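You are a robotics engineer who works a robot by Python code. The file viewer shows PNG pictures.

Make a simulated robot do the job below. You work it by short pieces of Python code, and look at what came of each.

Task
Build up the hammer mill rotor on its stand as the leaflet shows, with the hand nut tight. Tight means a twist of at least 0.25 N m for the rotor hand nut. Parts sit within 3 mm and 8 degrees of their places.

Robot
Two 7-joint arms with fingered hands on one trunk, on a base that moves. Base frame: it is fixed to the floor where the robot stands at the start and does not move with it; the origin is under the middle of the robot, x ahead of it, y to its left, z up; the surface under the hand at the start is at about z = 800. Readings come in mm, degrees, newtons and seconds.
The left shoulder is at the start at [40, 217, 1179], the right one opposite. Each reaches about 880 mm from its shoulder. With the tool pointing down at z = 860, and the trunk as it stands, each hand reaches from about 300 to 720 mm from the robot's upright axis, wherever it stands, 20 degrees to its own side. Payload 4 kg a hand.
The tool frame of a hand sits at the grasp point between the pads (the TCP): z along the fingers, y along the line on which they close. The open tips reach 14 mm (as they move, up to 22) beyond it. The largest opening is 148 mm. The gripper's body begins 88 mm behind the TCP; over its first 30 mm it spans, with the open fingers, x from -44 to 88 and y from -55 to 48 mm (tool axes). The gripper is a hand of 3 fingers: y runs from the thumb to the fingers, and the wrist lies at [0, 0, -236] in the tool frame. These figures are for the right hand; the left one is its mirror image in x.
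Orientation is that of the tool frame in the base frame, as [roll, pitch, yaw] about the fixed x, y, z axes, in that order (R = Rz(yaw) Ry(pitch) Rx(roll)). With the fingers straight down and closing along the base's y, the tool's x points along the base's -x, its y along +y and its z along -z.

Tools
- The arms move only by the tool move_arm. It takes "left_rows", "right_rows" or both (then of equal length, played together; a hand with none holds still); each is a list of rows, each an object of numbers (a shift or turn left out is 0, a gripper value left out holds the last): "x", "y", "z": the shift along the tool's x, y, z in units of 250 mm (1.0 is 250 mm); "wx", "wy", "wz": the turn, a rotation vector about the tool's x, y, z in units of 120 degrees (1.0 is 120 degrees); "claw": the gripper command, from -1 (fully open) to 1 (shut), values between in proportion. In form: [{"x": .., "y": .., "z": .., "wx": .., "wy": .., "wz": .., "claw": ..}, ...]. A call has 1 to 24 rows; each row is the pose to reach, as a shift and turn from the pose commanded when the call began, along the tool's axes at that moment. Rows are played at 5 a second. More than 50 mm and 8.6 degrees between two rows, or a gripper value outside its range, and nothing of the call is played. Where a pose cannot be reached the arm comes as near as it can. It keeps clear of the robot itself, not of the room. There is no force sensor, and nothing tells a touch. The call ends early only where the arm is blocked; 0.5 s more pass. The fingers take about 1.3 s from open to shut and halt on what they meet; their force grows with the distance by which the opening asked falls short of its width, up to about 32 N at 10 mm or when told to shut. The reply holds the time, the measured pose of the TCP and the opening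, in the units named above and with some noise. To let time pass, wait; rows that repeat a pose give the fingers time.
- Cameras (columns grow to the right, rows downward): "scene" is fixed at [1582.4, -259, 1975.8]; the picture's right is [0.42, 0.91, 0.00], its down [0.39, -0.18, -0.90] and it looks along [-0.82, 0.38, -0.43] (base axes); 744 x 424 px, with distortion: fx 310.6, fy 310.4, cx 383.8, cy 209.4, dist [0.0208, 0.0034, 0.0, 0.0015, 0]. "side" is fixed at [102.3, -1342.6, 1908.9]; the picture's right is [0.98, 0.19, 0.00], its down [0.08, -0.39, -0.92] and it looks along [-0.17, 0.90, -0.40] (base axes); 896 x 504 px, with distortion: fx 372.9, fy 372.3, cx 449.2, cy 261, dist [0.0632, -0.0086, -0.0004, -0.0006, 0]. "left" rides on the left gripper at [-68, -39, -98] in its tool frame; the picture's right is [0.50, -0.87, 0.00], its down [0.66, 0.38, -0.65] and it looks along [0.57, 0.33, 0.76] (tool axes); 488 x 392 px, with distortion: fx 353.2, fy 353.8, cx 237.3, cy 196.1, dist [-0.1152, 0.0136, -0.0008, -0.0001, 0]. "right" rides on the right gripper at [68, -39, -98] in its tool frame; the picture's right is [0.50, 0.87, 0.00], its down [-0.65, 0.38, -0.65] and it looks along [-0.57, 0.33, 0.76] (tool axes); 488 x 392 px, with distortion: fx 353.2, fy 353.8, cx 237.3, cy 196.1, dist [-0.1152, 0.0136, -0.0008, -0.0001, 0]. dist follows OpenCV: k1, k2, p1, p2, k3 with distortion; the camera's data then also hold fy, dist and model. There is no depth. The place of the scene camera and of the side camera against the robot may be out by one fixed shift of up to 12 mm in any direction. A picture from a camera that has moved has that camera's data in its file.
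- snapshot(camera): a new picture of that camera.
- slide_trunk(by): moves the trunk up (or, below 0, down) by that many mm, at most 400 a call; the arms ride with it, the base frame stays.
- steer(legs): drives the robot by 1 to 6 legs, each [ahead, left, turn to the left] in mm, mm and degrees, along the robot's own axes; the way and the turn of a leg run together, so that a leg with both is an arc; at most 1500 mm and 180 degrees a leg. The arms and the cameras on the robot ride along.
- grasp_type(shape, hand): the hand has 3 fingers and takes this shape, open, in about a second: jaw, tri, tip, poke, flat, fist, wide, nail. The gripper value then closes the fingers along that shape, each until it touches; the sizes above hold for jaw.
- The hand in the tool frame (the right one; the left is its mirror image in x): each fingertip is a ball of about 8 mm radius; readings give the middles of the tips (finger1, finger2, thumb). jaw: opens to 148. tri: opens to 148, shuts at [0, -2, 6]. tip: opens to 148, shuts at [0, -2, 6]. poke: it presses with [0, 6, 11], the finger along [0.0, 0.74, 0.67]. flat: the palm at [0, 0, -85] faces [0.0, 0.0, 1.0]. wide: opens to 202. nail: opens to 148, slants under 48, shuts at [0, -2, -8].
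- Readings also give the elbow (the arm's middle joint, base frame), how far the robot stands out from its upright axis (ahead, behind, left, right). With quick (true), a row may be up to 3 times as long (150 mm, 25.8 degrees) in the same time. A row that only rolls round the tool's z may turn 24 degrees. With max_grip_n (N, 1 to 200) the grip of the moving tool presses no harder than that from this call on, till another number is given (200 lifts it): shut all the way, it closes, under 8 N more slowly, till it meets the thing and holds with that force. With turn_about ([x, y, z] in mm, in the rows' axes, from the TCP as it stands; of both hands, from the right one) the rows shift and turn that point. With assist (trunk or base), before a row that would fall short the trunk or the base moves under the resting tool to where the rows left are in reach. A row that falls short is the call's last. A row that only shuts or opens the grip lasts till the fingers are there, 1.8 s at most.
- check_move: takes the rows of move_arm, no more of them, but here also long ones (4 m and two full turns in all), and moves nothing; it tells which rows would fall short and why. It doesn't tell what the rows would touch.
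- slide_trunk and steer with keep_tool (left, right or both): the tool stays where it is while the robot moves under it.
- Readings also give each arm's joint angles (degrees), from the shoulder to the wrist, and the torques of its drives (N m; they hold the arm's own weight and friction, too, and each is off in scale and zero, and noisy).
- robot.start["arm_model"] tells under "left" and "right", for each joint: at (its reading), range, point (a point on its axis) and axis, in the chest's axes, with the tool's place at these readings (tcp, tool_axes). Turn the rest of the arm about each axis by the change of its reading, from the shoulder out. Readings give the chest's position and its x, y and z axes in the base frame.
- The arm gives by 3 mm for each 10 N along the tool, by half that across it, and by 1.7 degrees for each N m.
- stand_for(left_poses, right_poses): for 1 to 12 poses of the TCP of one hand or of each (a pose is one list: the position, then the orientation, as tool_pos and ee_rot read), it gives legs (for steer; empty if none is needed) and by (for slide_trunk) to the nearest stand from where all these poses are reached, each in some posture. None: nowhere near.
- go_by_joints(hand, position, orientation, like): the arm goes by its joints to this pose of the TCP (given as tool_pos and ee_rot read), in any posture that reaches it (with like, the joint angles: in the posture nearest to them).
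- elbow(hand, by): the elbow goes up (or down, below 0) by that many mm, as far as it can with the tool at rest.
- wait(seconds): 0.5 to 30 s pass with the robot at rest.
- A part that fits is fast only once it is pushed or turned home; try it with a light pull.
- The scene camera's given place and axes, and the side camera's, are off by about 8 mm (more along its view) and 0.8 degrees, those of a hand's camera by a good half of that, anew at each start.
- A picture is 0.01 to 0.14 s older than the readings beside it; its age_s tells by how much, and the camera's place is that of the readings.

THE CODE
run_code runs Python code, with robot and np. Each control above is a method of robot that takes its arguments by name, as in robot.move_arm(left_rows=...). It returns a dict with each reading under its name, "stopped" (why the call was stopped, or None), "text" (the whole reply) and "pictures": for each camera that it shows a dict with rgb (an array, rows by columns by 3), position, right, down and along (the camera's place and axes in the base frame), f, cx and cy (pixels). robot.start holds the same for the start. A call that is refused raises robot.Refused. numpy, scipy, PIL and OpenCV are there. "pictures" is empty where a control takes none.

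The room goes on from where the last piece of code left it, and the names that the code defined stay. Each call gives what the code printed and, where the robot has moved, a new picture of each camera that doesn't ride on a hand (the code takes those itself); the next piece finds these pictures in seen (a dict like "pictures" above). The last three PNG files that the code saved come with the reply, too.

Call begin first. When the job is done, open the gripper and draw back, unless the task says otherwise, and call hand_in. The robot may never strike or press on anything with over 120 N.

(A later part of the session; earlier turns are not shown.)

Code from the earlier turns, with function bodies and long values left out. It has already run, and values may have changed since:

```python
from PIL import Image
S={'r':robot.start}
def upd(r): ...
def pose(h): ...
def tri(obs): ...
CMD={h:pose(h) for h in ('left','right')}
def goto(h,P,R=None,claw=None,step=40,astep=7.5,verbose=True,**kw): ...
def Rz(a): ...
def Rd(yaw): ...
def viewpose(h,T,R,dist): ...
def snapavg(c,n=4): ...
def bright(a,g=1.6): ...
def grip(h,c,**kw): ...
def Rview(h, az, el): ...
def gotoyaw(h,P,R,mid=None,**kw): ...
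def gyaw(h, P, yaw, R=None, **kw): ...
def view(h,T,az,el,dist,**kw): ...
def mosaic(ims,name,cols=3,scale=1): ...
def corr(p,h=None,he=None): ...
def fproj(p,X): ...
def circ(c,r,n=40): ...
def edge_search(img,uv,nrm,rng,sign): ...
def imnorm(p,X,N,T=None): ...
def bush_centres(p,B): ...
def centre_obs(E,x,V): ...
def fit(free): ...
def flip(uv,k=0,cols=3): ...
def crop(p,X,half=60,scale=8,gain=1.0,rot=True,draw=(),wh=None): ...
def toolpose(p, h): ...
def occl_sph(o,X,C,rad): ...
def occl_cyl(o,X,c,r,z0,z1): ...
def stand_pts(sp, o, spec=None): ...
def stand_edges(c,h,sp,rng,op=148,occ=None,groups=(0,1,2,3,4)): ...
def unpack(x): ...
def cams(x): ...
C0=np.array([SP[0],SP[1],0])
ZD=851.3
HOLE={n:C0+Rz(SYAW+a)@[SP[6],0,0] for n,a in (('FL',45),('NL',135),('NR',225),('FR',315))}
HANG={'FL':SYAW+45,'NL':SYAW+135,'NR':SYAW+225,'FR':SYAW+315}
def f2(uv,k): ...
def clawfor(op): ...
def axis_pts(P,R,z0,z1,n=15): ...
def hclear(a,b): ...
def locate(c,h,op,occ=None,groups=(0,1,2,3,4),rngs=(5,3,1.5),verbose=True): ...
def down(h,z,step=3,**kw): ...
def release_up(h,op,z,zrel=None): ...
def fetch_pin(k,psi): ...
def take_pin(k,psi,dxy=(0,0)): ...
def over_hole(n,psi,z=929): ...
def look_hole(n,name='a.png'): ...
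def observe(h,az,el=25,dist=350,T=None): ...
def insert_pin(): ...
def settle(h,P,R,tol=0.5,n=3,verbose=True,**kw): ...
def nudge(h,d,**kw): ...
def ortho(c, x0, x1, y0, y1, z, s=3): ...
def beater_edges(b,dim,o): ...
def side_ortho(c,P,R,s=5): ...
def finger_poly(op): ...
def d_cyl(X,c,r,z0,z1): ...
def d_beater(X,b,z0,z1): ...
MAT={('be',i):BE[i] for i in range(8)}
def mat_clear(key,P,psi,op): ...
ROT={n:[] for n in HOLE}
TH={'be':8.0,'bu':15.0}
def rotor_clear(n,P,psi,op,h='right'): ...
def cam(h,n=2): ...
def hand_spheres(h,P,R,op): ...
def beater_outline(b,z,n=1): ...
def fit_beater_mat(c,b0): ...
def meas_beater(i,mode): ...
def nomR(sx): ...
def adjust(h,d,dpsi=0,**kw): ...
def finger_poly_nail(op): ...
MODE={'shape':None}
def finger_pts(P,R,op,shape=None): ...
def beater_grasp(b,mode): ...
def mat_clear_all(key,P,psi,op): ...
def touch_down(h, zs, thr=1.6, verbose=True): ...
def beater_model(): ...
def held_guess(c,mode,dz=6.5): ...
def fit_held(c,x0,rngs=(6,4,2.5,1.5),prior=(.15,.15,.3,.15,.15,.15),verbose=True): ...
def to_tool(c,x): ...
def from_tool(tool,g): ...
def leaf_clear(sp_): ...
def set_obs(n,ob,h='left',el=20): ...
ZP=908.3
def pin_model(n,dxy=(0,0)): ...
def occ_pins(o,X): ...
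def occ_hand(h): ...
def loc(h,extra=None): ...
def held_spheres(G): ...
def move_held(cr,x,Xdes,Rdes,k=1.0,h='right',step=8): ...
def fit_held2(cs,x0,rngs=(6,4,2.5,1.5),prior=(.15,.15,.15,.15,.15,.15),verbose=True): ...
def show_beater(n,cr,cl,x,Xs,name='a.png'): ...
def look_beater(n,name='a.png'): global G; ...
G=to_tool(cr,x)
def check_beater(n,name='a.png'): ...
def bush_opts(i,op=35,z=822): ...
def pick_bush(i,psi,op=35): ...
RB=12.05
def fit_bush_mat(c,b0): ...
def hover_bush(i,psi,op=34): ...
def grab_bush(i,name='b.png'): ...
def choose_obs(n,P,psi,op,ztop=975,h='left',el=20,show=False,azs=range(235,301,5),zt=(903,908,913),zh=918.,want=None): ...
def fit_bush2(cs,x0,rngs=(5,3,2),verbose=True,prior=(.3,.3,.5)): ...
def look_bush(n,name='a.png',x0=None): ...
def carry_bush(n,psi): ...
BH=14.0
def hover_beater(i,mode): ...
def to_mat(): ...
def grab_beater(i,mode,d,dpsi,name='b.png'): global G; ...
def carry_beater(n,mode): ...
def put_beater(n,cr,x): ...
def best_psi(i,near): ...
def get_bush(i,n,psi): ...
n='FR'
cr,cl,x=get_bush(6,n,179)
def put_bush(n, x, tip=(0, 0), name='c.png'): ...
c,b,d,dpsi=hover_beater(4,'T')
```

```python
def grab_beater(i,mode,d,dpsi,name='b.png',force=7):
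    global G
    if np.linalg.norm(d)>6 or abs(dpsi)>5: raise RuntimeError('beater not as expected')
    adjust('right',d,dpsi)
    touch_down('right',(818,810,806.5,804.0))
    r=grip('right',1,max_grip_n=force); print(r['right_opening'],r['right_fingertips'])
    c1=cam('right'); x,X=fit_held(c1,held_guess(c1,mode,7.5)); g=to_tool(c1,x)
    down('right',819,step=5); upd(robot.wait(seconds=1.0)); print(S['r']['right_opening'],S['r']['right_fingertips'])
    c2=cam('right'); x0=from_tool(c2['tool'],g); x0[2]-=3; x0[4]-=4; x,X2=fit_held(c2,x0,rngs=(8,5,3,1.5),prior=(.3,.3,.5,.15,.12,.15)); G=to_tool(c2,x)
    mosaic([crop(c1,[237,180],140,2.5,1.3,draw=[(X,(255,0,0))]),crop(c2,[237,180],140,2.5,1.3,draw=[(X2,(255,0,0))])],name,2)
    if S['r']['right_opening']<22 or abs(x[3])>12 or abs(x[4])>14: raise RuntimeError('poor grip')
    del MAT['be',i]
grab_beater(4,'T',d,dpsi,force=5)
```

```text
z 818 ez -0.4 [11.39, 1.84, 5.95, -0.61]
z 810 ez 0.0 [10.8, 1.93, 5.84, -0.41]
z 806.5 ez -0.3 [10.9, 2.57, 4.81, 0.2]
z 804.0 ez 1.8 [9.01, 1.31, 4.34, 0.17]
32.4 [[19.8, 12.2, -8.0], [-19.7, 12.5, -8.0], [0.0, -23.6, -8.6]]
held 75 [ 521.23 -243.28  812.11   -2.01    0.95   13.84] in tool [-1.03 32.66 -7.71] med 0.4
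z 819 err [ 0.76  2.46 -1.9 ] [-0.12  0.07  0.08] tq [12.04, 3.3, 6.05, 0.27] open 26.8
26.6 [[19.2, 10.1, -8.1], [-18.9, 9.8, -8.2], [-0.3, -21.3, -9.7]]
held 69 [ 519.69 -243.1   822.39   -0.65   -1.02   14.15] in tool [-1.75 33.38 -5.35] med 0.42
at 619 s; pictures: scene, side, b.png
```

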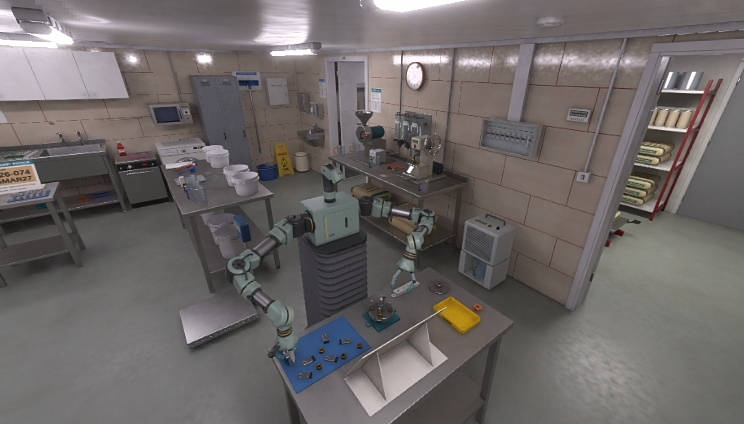

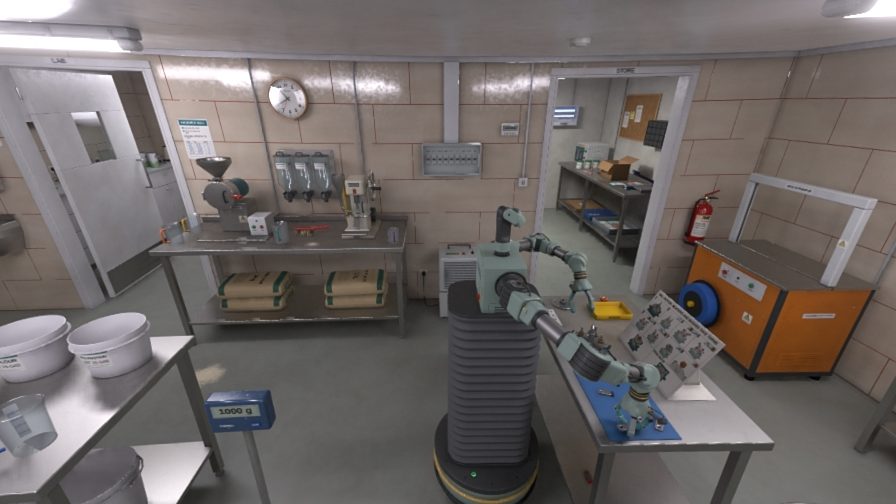

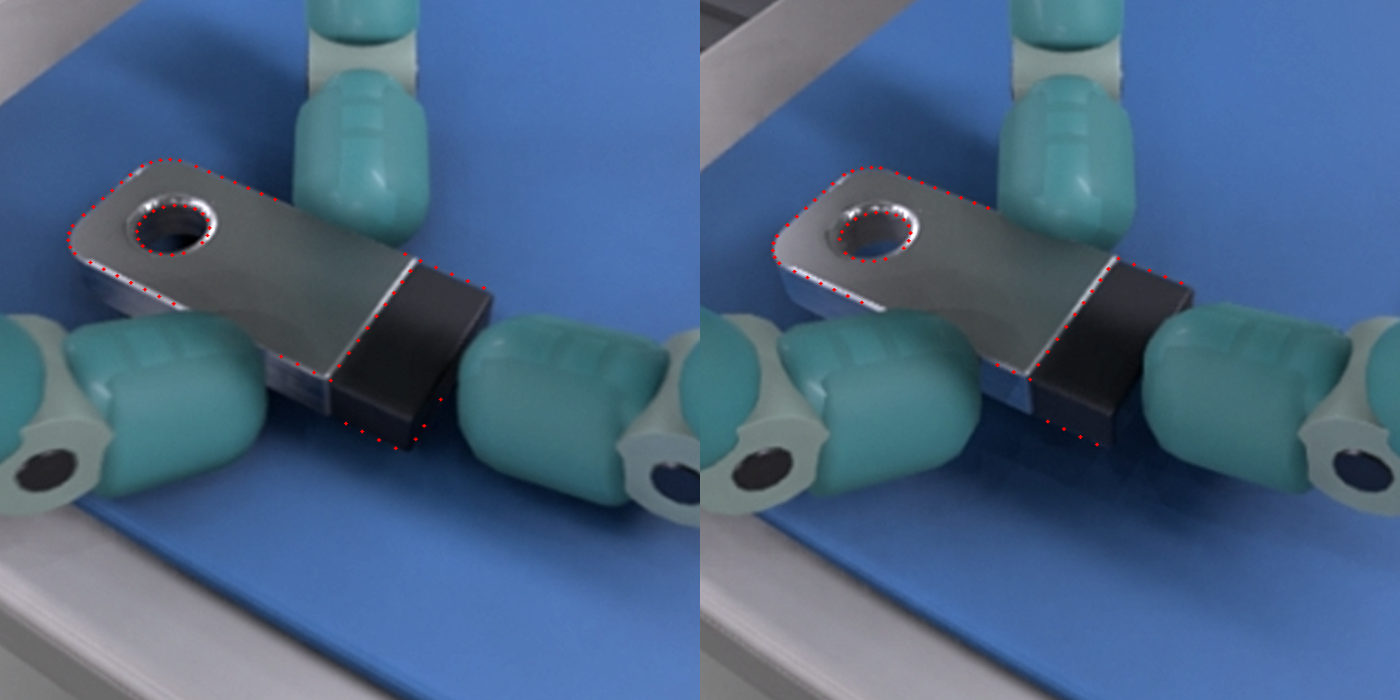

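```python
def align_beater(n,mode):
    carry_beater(n,mode); cr,cl,x=look_beater(n)
    if abs(x[3])>10 or abs(x[4])>17 or np.linalg.norm((x[:3]-HOLE[n])[:2])>7 or not 10<x[2]-ZP<28: raise RuntimeError('odd pose')
    move_held(cr,x,HOLE[n]+[0,0,ZP+14],Rz(HANG[n]),0.85)
    return look_beater(n)
n='FL'; cr,cl,x=align_beater(n,'T')
```

```text
room [(27.8, 'buFR'), (27.8, 'buNL'), (27.8, 'shaft')]
[(267, 255, 325, 0, 41, 123), (306, 260, 325, 1, 47, 140), (330, 265, 310, 2, 41, 149), (330, 270, 310, 2, 47, 164)]
left at [554.8 455.6 968.4] [164.2 -25.4 -71.6] err [-1.17  0.4  -0.42] [-0.44  0.03 -0.16] open 89.7 q [ 88.  32. -97.  49. -91. 107. -17.]
right at [522.8 299.1 925.8] [-179.8    0.   -31.1] err [ 0.5   0.62 -0.2 ] [ 0.17 -0.1  -0.14] open 27.0 q [  90.   -3. -102.   69. -114.   93.   -3.]
locate right 48 [-0.3  -0.65  2.07 -0.1  -0.01 -0.02] med 0.13
locate left 103 [-0.7  -0.37  0.    0.2   0.12 -0.09] med 0.18
held2 [62, 21] [503.75 271.29 928.52  -0.24  -3.01  59.3 ] in tool [-2.06 33.33 -4.34] med 0.37
hole - pin [-2.97 -1.2  20.22] yaw err 0.2601646524898342
move [ 2.96  0.93 -7.72] [-2.09  1.49 -0.25]
locate right 49 [ 0.27 -1.27  1.19 -0.14  0.05 -0.05] med 0.16
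locate left 98 [-0.54 -0.44  0.17  0.18  0.1  -0.06] med 0.17
held2 [63, 17] [507.48 272.34 924.31  -1.4   -0.03  59.56] in tool [-1.57 33.24 -5.26] med 0.34
hole - pin [ 0.77 -0.15 16.01] yaw err 0.5165572784220274
at 632 s; pictures: scene, side, a.png
```

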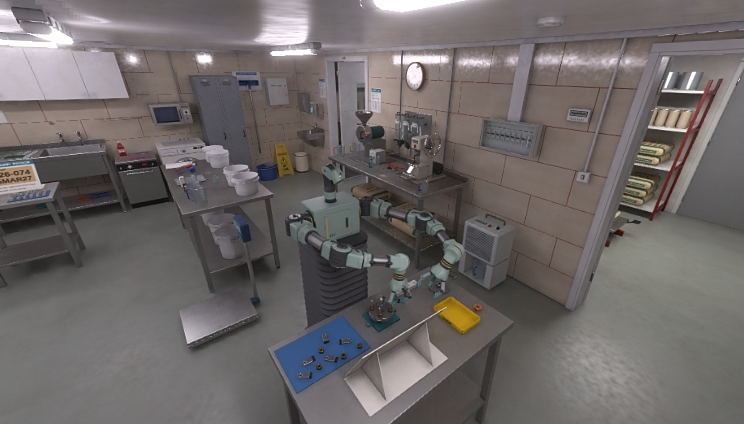

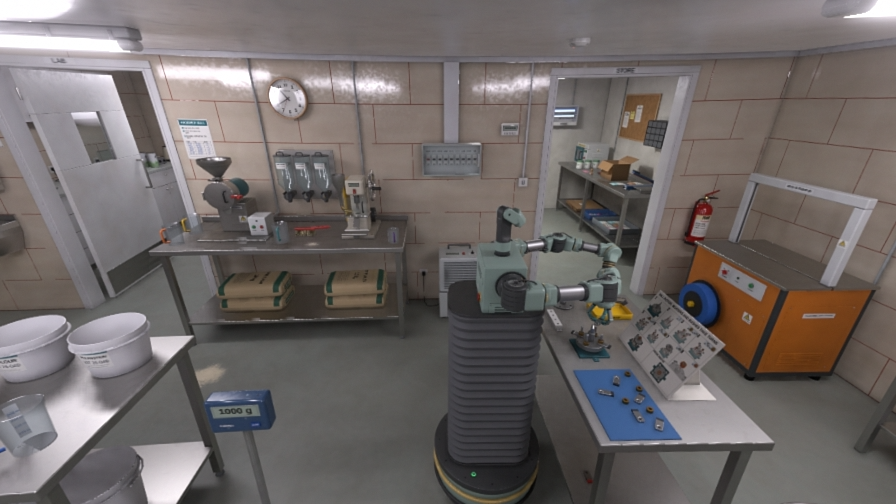

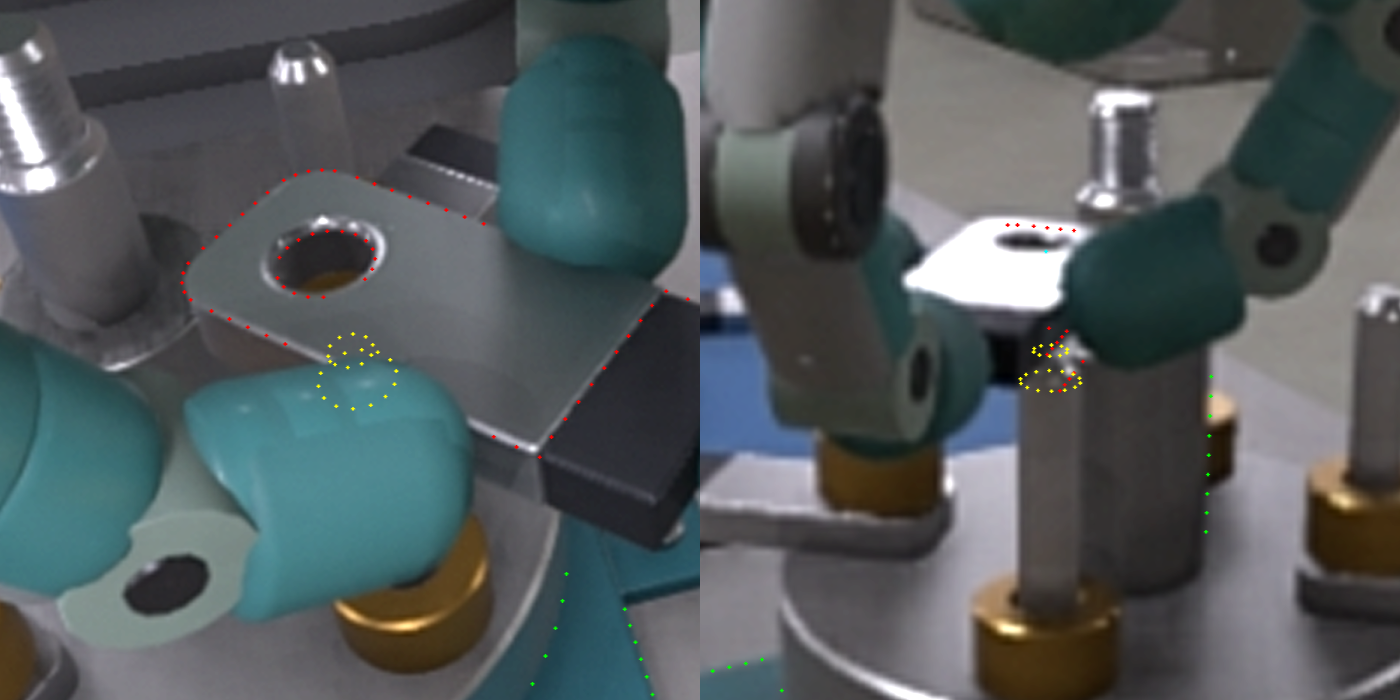

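```python
def crop2px(c,T,half,scale,uv,x_off=700):
    u0=fproj(c,T)[0]; return u0+half-np.array([uv[0]-x_off,uv[1]])/scale
def fix_depth(n,cr,cl,x,uv):
    global G
    T=np.r_[HOLE[n][:2],min(x[2],ZP)]; px=crop2px(cl,T,58.34,6,uv)
    X,e=tri([(cr,fproj(cr,x[:3])[0]),(cl,px)]); x=x.copy(); x[:3]=X; G=to_tool(cr,x); print('hole - pin',X-HOLE[n]-[0,0,ZP],e,'in tool',G[0]); return x
x=fix_depth(n,cr,cl,x,(1035,241))
adjust('right',HOLE[n]+[0,0,ZP+13.5]-x[:3])
def look_beater(n,name='a.png',rngs=(4,2.5,1.5),prior=(.5,.5,.5,.15,.15,.15)):
    global G
    upd(robot.wait(seconds=0.5))
    cr=loc('right',held_spheres(G)); cl=loc('left',held_spheres(G))
    x,Xs=fit_held2([cr,cl],from_tool(cr['tool'],G),rngs,prior); G=to_tool(cr,x)
    show_beater(n,cr,cl,x,Xs,name)
    return cr,cl,x
cr,cl,x=look_beater(n)
```

```text
hole - pin [ 2.65  0.43 17.83] [array([0. , 0.2]), array([ 0.1, -0.1])] in tool [-0.27 31.86 -7.16]
locate right 48 [-0.7  -0.56  0.9  -0.17 -0.02 -0.06] med 0.12
locate left 93 [-0.41 -1.12  0.19  0.1   0.08 -0.1 ] med 0.18
held2 [63, 33] [506.36 272.63 921.11  -1.01  -2.1   57.17] in tool [-0.43 32.1  -6.88] med 0.4
hole - pin [-0.36  0.14 12.81] yaw err -1.8741303389936377
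at 633 s; pictures: scene, side, a.png
```

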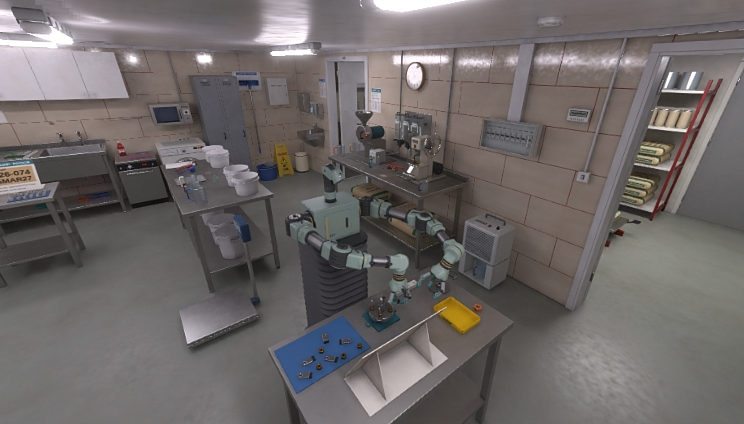

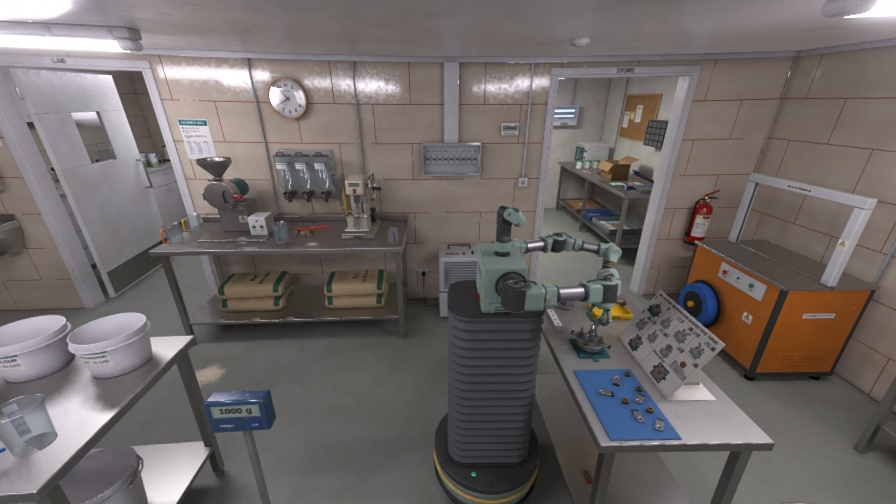

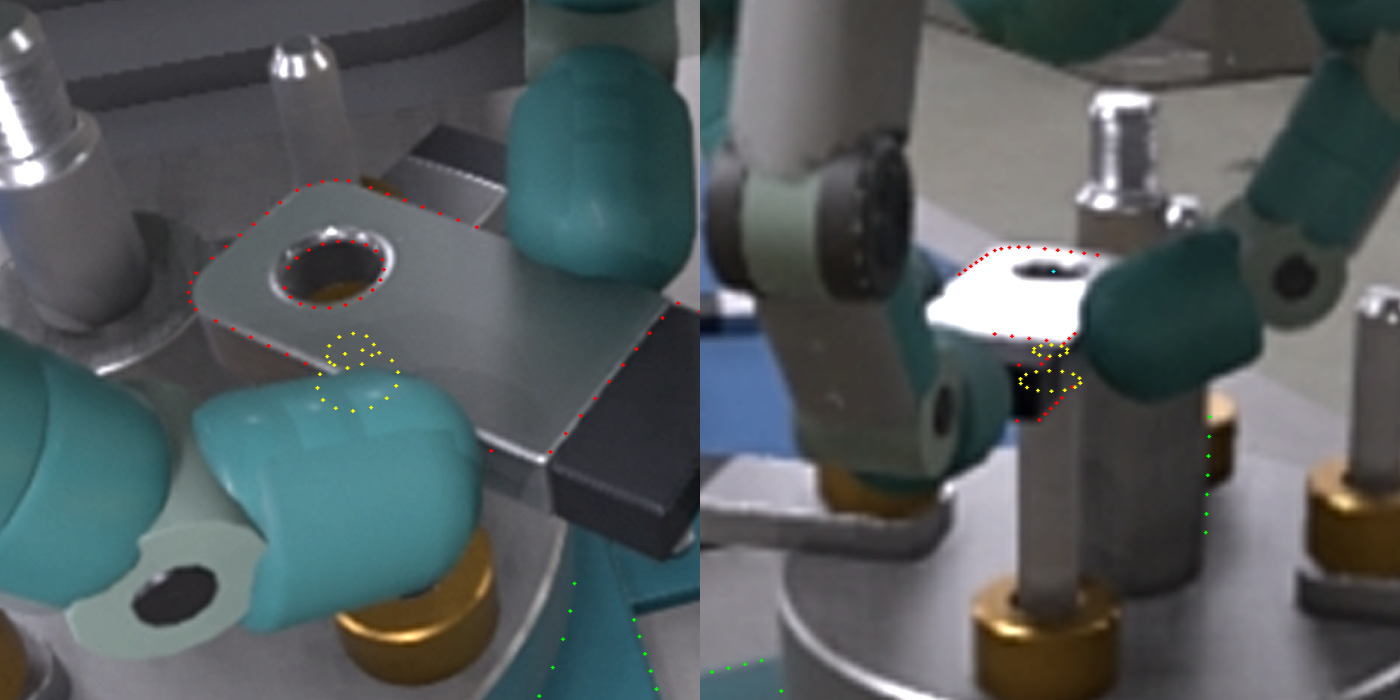

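```python
x=put_beater(n,cr,x)
```

```text
z 908.0279269015709 err [1.5  1.63 1.57] [-0.12  0.08  0.12] tq [18.02, -0.09, 6.2, -0.7] open 26.9
z 903.5845627308535 err [ 1.   -0.77  0.62] [-0.12  0.08  0.12] tq [18.54, -0.75, 5.24, -0.75] open 26.7
z 899.141198560136 err [ 0.2   0.13 -1.64] [-0.12  0.08  0.22] tq [18.58, -1.25, 5.12, -1.03] open 26.5
locate right 50 [-0.82 -0.89  0.1  -0.35 -0.01  0.06] med 0.13
locate left 93 [-0.54 -1.02  0.03  0.11  0.1  -0.08] med 0.18
held2 [58, 28] [507.24 272.32 904.94   0.38  -3.02  57.25] in tool [-0.28 31.85 -6.23] med 0.43
hole - pin [ 0.52 -0.18 -3.36] yaw err -1.79189023420696
z 886.5232489050356 err [-0.5  -0.07 -1.62] [-0.12  0.08  0.22] tq [18.47, -1.32, 5.47, -0.91] open 27.0
z 873.9052992499353 err [-0.5   0.43 -0.81] [-0.12  0.08  0.22] tq [18.02, -1.37, 5.2, -0.73] open 27.0
locate right 51 [-0.23 -1.1   2.63 -0.6  -0.1   0.12] med 0.12
locate left 82 [-0.75 -0.41 -0.09  0.19  0.12 -0.09] med 0.19
held2 [47, 42] [506.79 272.84 879.73  -0.02  -3.24  56.59] in tool [-0.98 32.18 -5.97] med 0.49
hole - pin [  0.07   0.34 -28.57] yaw err -2.4526586510349944
move [-0.93  0.57  0.  ] [-0.   -0.    1.96]
z 870.5865811569478 err [ 0.12  0.95 -0.99] [-0.21  0.12 -0.14] tq [18.15, -1.19, 5.18, -0.61] open 26.7
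z 868.3741024282895 err [-0.68  0.75  0.73] [-0.21  0.12 -0.14] tq [17.78, -1.66, 5.14, -0.72] open 26.9
locate right 57 [-1.4  -0.29  3.42 -0.18  0.28  0.18] med 0.18
locate left 84 [-0.41 -1.49  0.47  0.06  0.09 -0.11] med 0.21
held2 [42, 54] [507.74 274.35 875.3   -2.73   4.83  61.87] in tool [ 0.83 28.58 12.18] med 0.48
top z 875.299150882218 nominal 873.3
hole - pin [  1.02   1.86 -33.  ] yaw err 2.8288496246781847
at 647 s; pictures: scene, side, a.png, b.png, c.png
```

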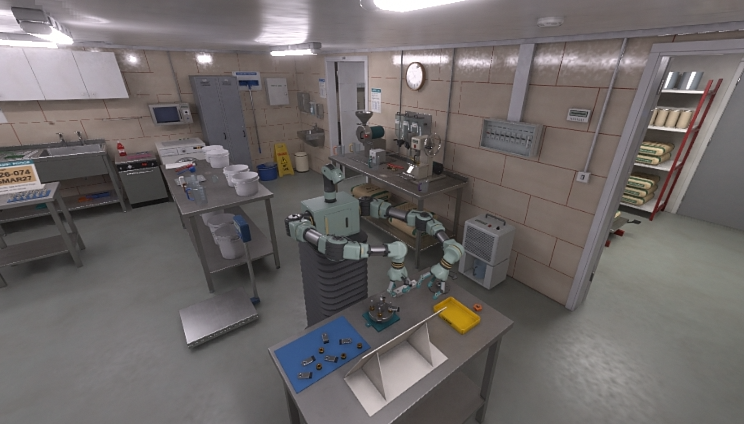

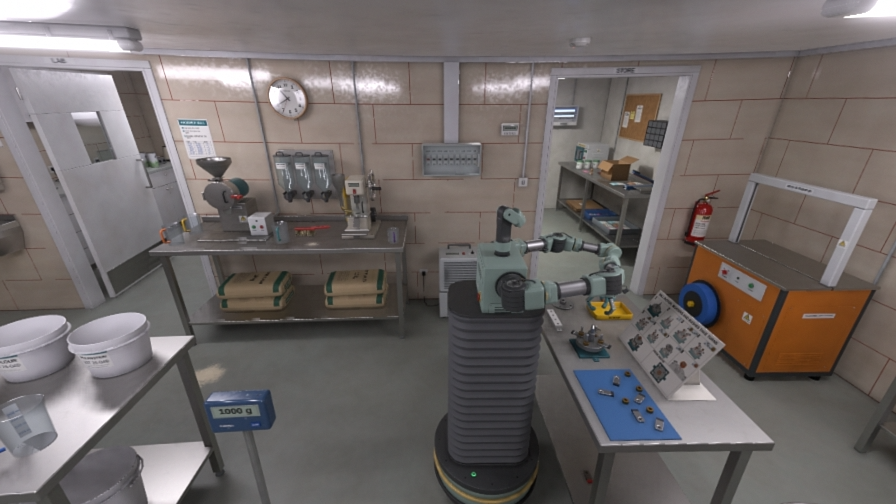

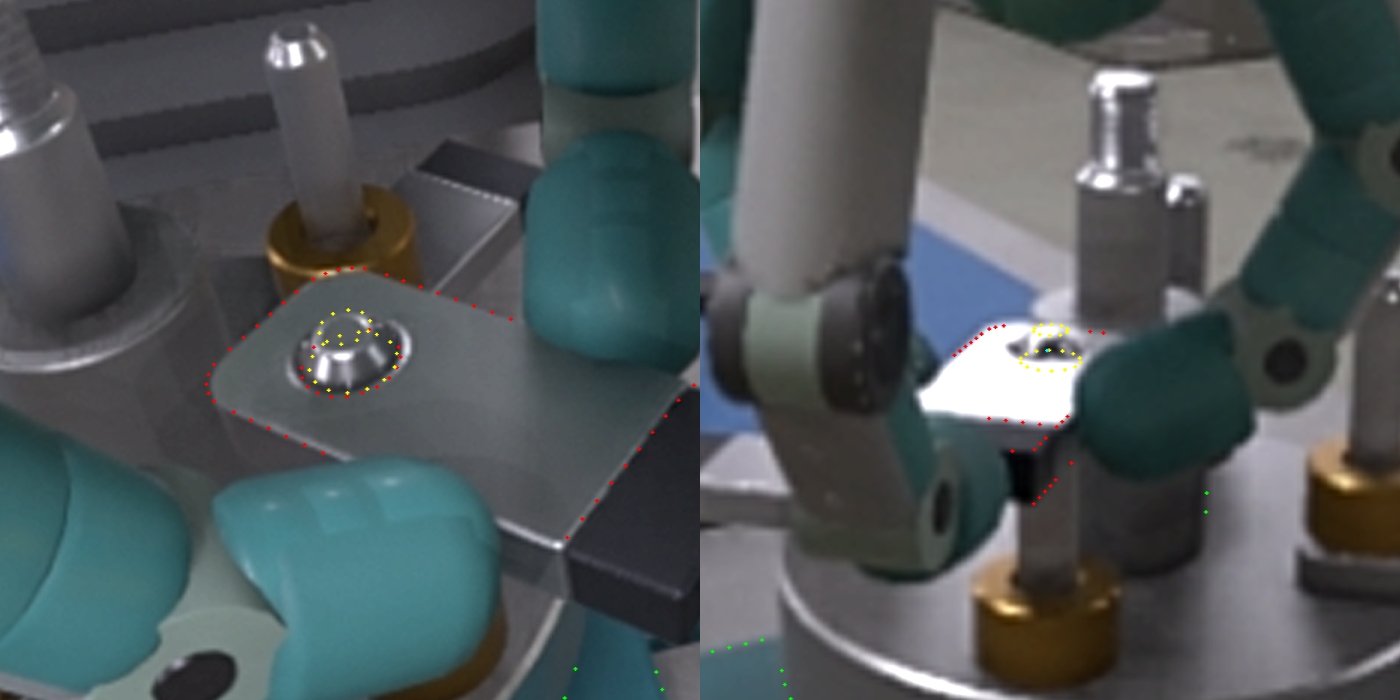

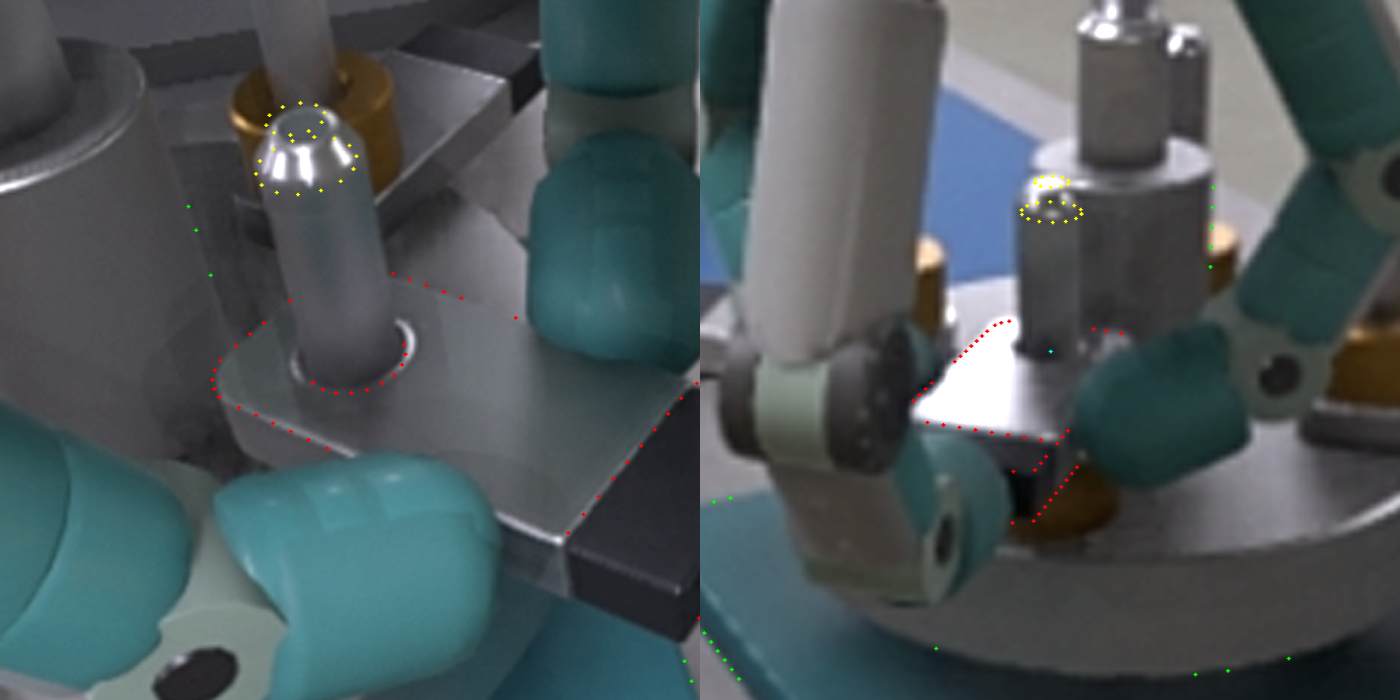

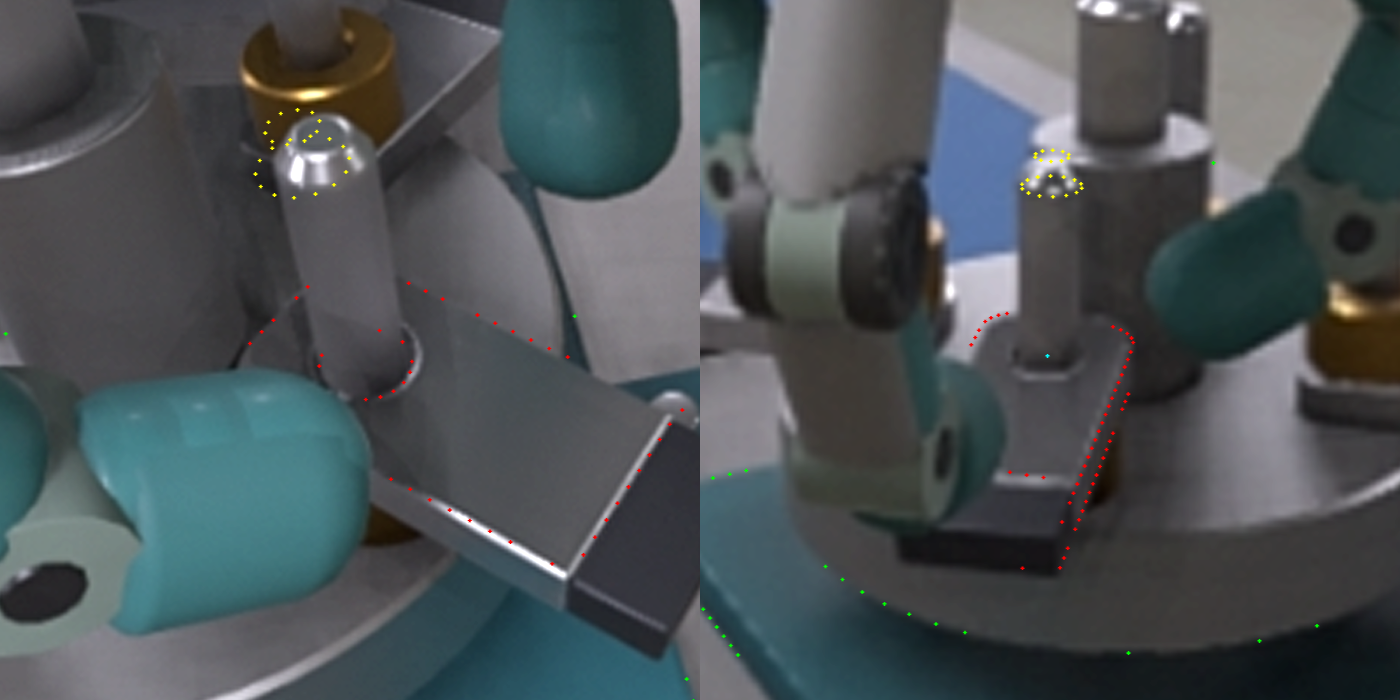

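```python
to_mat()
c,b,d,dpsi=hover_beater(6,'F')
Image.fromarray(crop(c,[244,196],wh=(244,196),scale=1.5,gain=1.3,draw=[(beater_outline(b,813),(255,0,0))])).save('c.png')
grab_beater(6,'F',d,dpsi,force=5)
n='NR'; cr,cl,x=align_beater(n,'F')
```

```text
room []
right at [516.4 -62.6 838.4] [-179.9   -0.2   26.4] err [ 0.24  3.08 -1.6 ] [ 0.18 -0.13 -0.12] open 47.8 q [  88.   50. -116.  109. -123.   75.  -63.]
beater fit 25 [ 1.54 -0.51 -0.48] med 0.12
shift [ 0.52 -1.51  0.  ] turn -0.26965198884698793
z 818 ez -1.5 [13.0, 0.79, 5.41, 0.02]
z 810 ez -1.2 [13.21, 0.75, 5.58, 0.37]
z 806.5 ez -0.7 [13.17, 0.29, 5.73, 0.35]
z 804.0 ez 2.3 [12.23, -0.09, 5.03, 0.7]
33.7 [[19.8, 12.1, -7.4], [-20.9, 12.1, -8.0], [0.4, -24.5, -8.0]]
held 82 [484.8  -63.52 814.3    1.49   1.05 355.84] in tool [-27.22 -16.36  -7.82] med 0.43
z 819 err [ 0.51  1.2  -0.4 ] [ 0.18 -0.13  0.15] tq [13.85, -0.49, 5.79, 0.41] open 25.8
25.0 [[14.7, 8.6, -9.9], [-16.5, 10.7, -9.0], [0.4, -21.9, -8.2]]
held 72 [480.27 -65.   820.47   0.19  -0.58  -3.07] in tool [-31.91 -17.68  -1.54] med 0.47
room [(27.8, 'buFR'), (27.8, 'buNL'), (27.8, 'shaft')]
[(256, 275, 280, 0, 59, 191), (257, 260, 295, 0, 83, 154), (260, 280, 280, 0, 54, 204), (261, 265, 295, 0, 81, 167)]
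left at [446.1 340.3 953.8] [164.1 -25.1 -51.3] err [-0.13  1.35  0.37] [-0.25  0.14  0.1 ] open 89.7 q [  79.   49.  -87.  107. -100.   77.   55.]
right at [441.8 169.2 925.9] [-180.     0.   -90.8] err [-1.37  2.64 -0.1 ] [-0.   -0.    0.16] open 24.6 q [  84.   19.  -95.  110. -130.  103.   72.]
locate right 37 [ 1.05 -0.56  0.17 -0.01  0.05  0.03] med 0.14
locate left 44 [ 0.04 -0.68  0.51  0.04  0.03 -0.  ] med 0.11
held2 [54, 23] [ 461.12  197.96  927.87   -1.93   -0.11 -120.38] in tool [-31.17 -18.66  -2.35] med 0.78
hole - pin [ 2.37  5.42 19.57] yaw err 0.5768028820933182
move [-2.62 -5.26 -5.65] [-0.75 -1.46 -0.57]
locate right 44 [-0.23 -0.79  0.86  0.03  0.01  0.17] med 0.13
locate left 44 [ 0.11 -0.79  0.46  0.03  0.02 -0.03] med 0.12
held2 [56, 72] [ 459.49  191.3   922.09    1.15   -2.75 -121.24] in tool [-30.26 -18.99  -2.75] med 0.6
hole - pin [ 0.73 -1.24 13.79] yaw err -0.2757281074035518
at 674 s; pictures: scene, side, c.png, b.png, a.png
```

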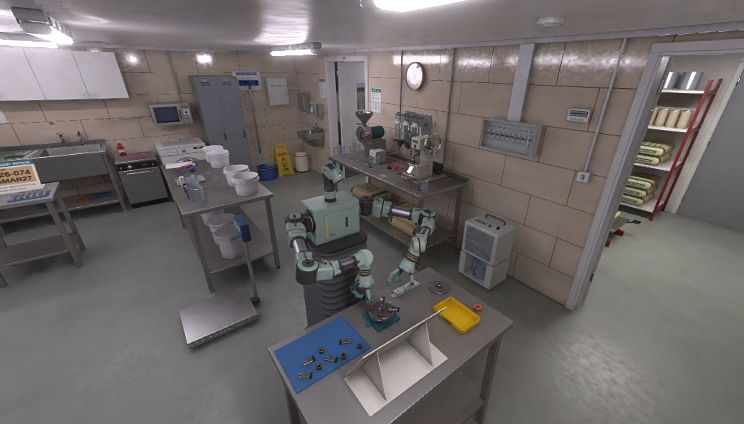

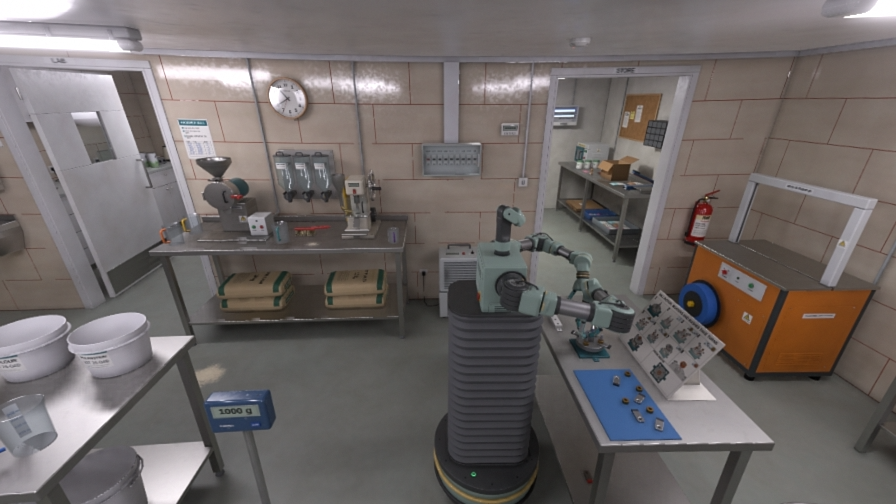

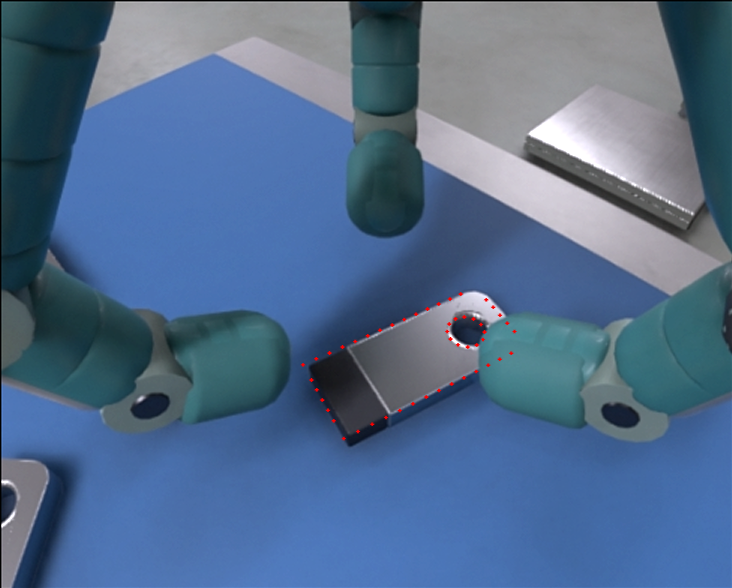

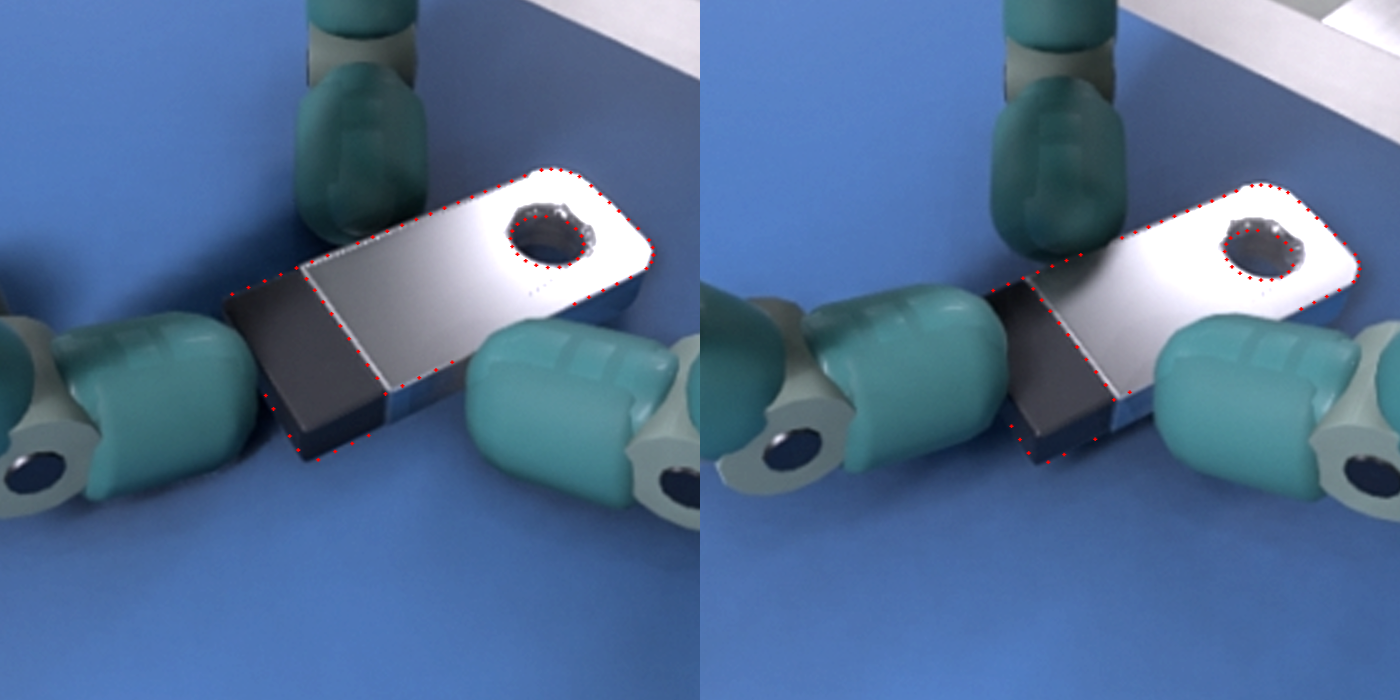

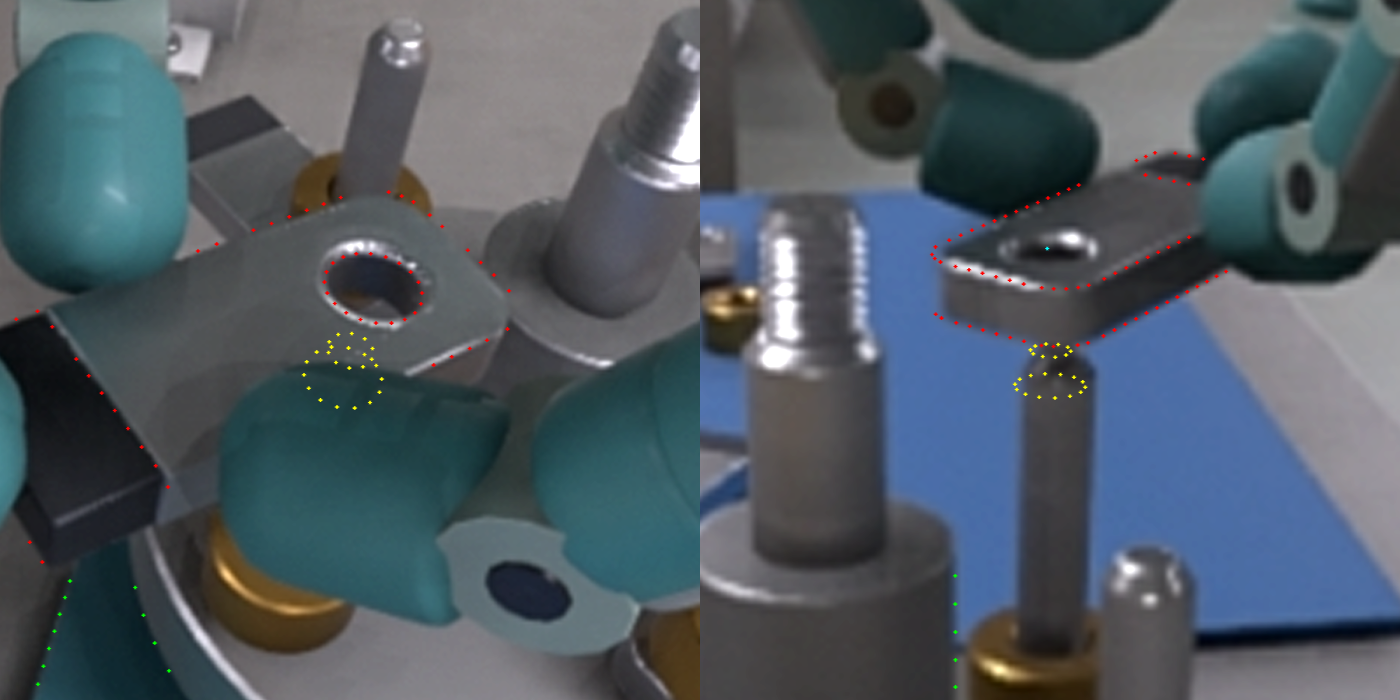

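```python
x[0]+=0.7
x=put_beater(n,cr,x)
def top_view(name='a.png',az=100,el=78,dist=250):
    grip('right',-1); 
    R=Rview('right',az,el); P=viewpose('right',C0+[0,0,880],R,dist); gyaw('right',P,az-30,R,verbose=True); upd(robot.wait(seconds=0.5))
    c=loc('right'); dr=[]
    for m in HOLE:
        z=ZD
        for k in ROT[m]:
            z+=TH[k]
            if k=='be': dr.append((beater_outline([*HOLE[m][:2],HANG[m]],z)[:38],(255,0,0) if z<880 else (0,255,0)))
    Image.fromarray(crop(c,C0+[0,0,870],160,4,1.3,draw=dr)).save(name); return c
gyaw('left',[420,470,1000],125,verbose=False)
c=top_view()
```

```text
z 914.0319585516476 err [-1.31  0.6   0.07] [-0.08  0.08  0.14] tq [15.86, 0.0, 7.03, 0.22] open 24.9
z 909.2957456011152 err [-0.01  0.4  -0.1 ] [-0.08  0.08  0.14] tq [15.86, -0.26, 6.44, 0.63] open 24.9
z 904.5595326505828 err [-0.51  1.5  -1.36] [-0.07  0.18  0.14] tq [15.7, -0.11, 6.12, 0.95] open 24.8
locate right 50 [ 1.1  -0.5   1.81 -0.05  0.05  0.18] med 0.12
locate left 44 [ 0.06 -0.84  0.53  0.06  0.01 -0.  ] med 0.12
held2 [58, 74] [ 458.55  191.51  905.74    1.32   -2.37 -121.63] in tool [-30.16 -18.85  -2.93] med 0.7
hole - pin [-0.21 -1.03 -2.56] yaw err -0.673464739651024
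z 891.5401313738055 err [ 0.09  0.1  -0.74] [-0.08  0.08  0.14] tq [15.18, -0.77, 6.49, 0.64] open 24.6
z 878.5207300970283 err [-1.01  0.9  -1.02] [-0.07  0.18  0.14] tq [15.43, -0.61, 6.16, 0.7] open 24.6
locate right 48 [ 0.54 -1.08  0.37 -0.01 -0.06  0.17] med 0.08
locate left 44 [ 0.11 -0.72  0.34  0.03 -0.   -0.02] med 0.12
held2 [40, 29] [ 458.26  192.52  880.03   -0.42   -1.81 -118.36] in tool [-30.43 -18.24  -3.48] med 0.51
hole - pin [ -0.5   -0.02 -28.27] yaw err 2.6030274269073175
move [-1.08  0.71  0.  ] [-0.   -0.   -2.08]
z 875.0236080411372 err [-0.53  0.89 -0.82] [-0.07  0.18  0.22] tq [15.11, -0.4, 6.28, 0.66] open 24.5
z 872.6921933372098 err [-1.13  2.09 -0.79] [-0.07  0.18  0.22] tq [15.19, 0.13, 5.75, 1.05] open 24.5
locate right 60 [ 1.48 -1.13  1.22  0.12  0.12  0.1 ] med 0.19
locate left 44 [ 0.11 -0.71  0.69  0.04  0.02  0.  ] med 0.1
held2 [48, 63] [458.76 191.78 874.64  -2.64   7.16 237.35] in tool [-30.1  -17.99  15.44] med 0.41
top z 874.6362003688583 nominal 873.3
hole - pin [  0.    -0.77 -33.66] yaw err -1.692286977958588
right at [ 487.9  202.7 1000.5] [-164.7  -24.6 -113.4] err [-0.41  0.22 -0.43] [ 0.08  0.03 -0.05] open 147.5 q [ 101.   -5. -109.   79. -124.  127.   68.]
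locate right 64 [ 0.39  0.2   0.33  0.16  0.12 -0.05] med 0.13
at 694 s; pictures: scene, side, b.png, c.png, a.png
```

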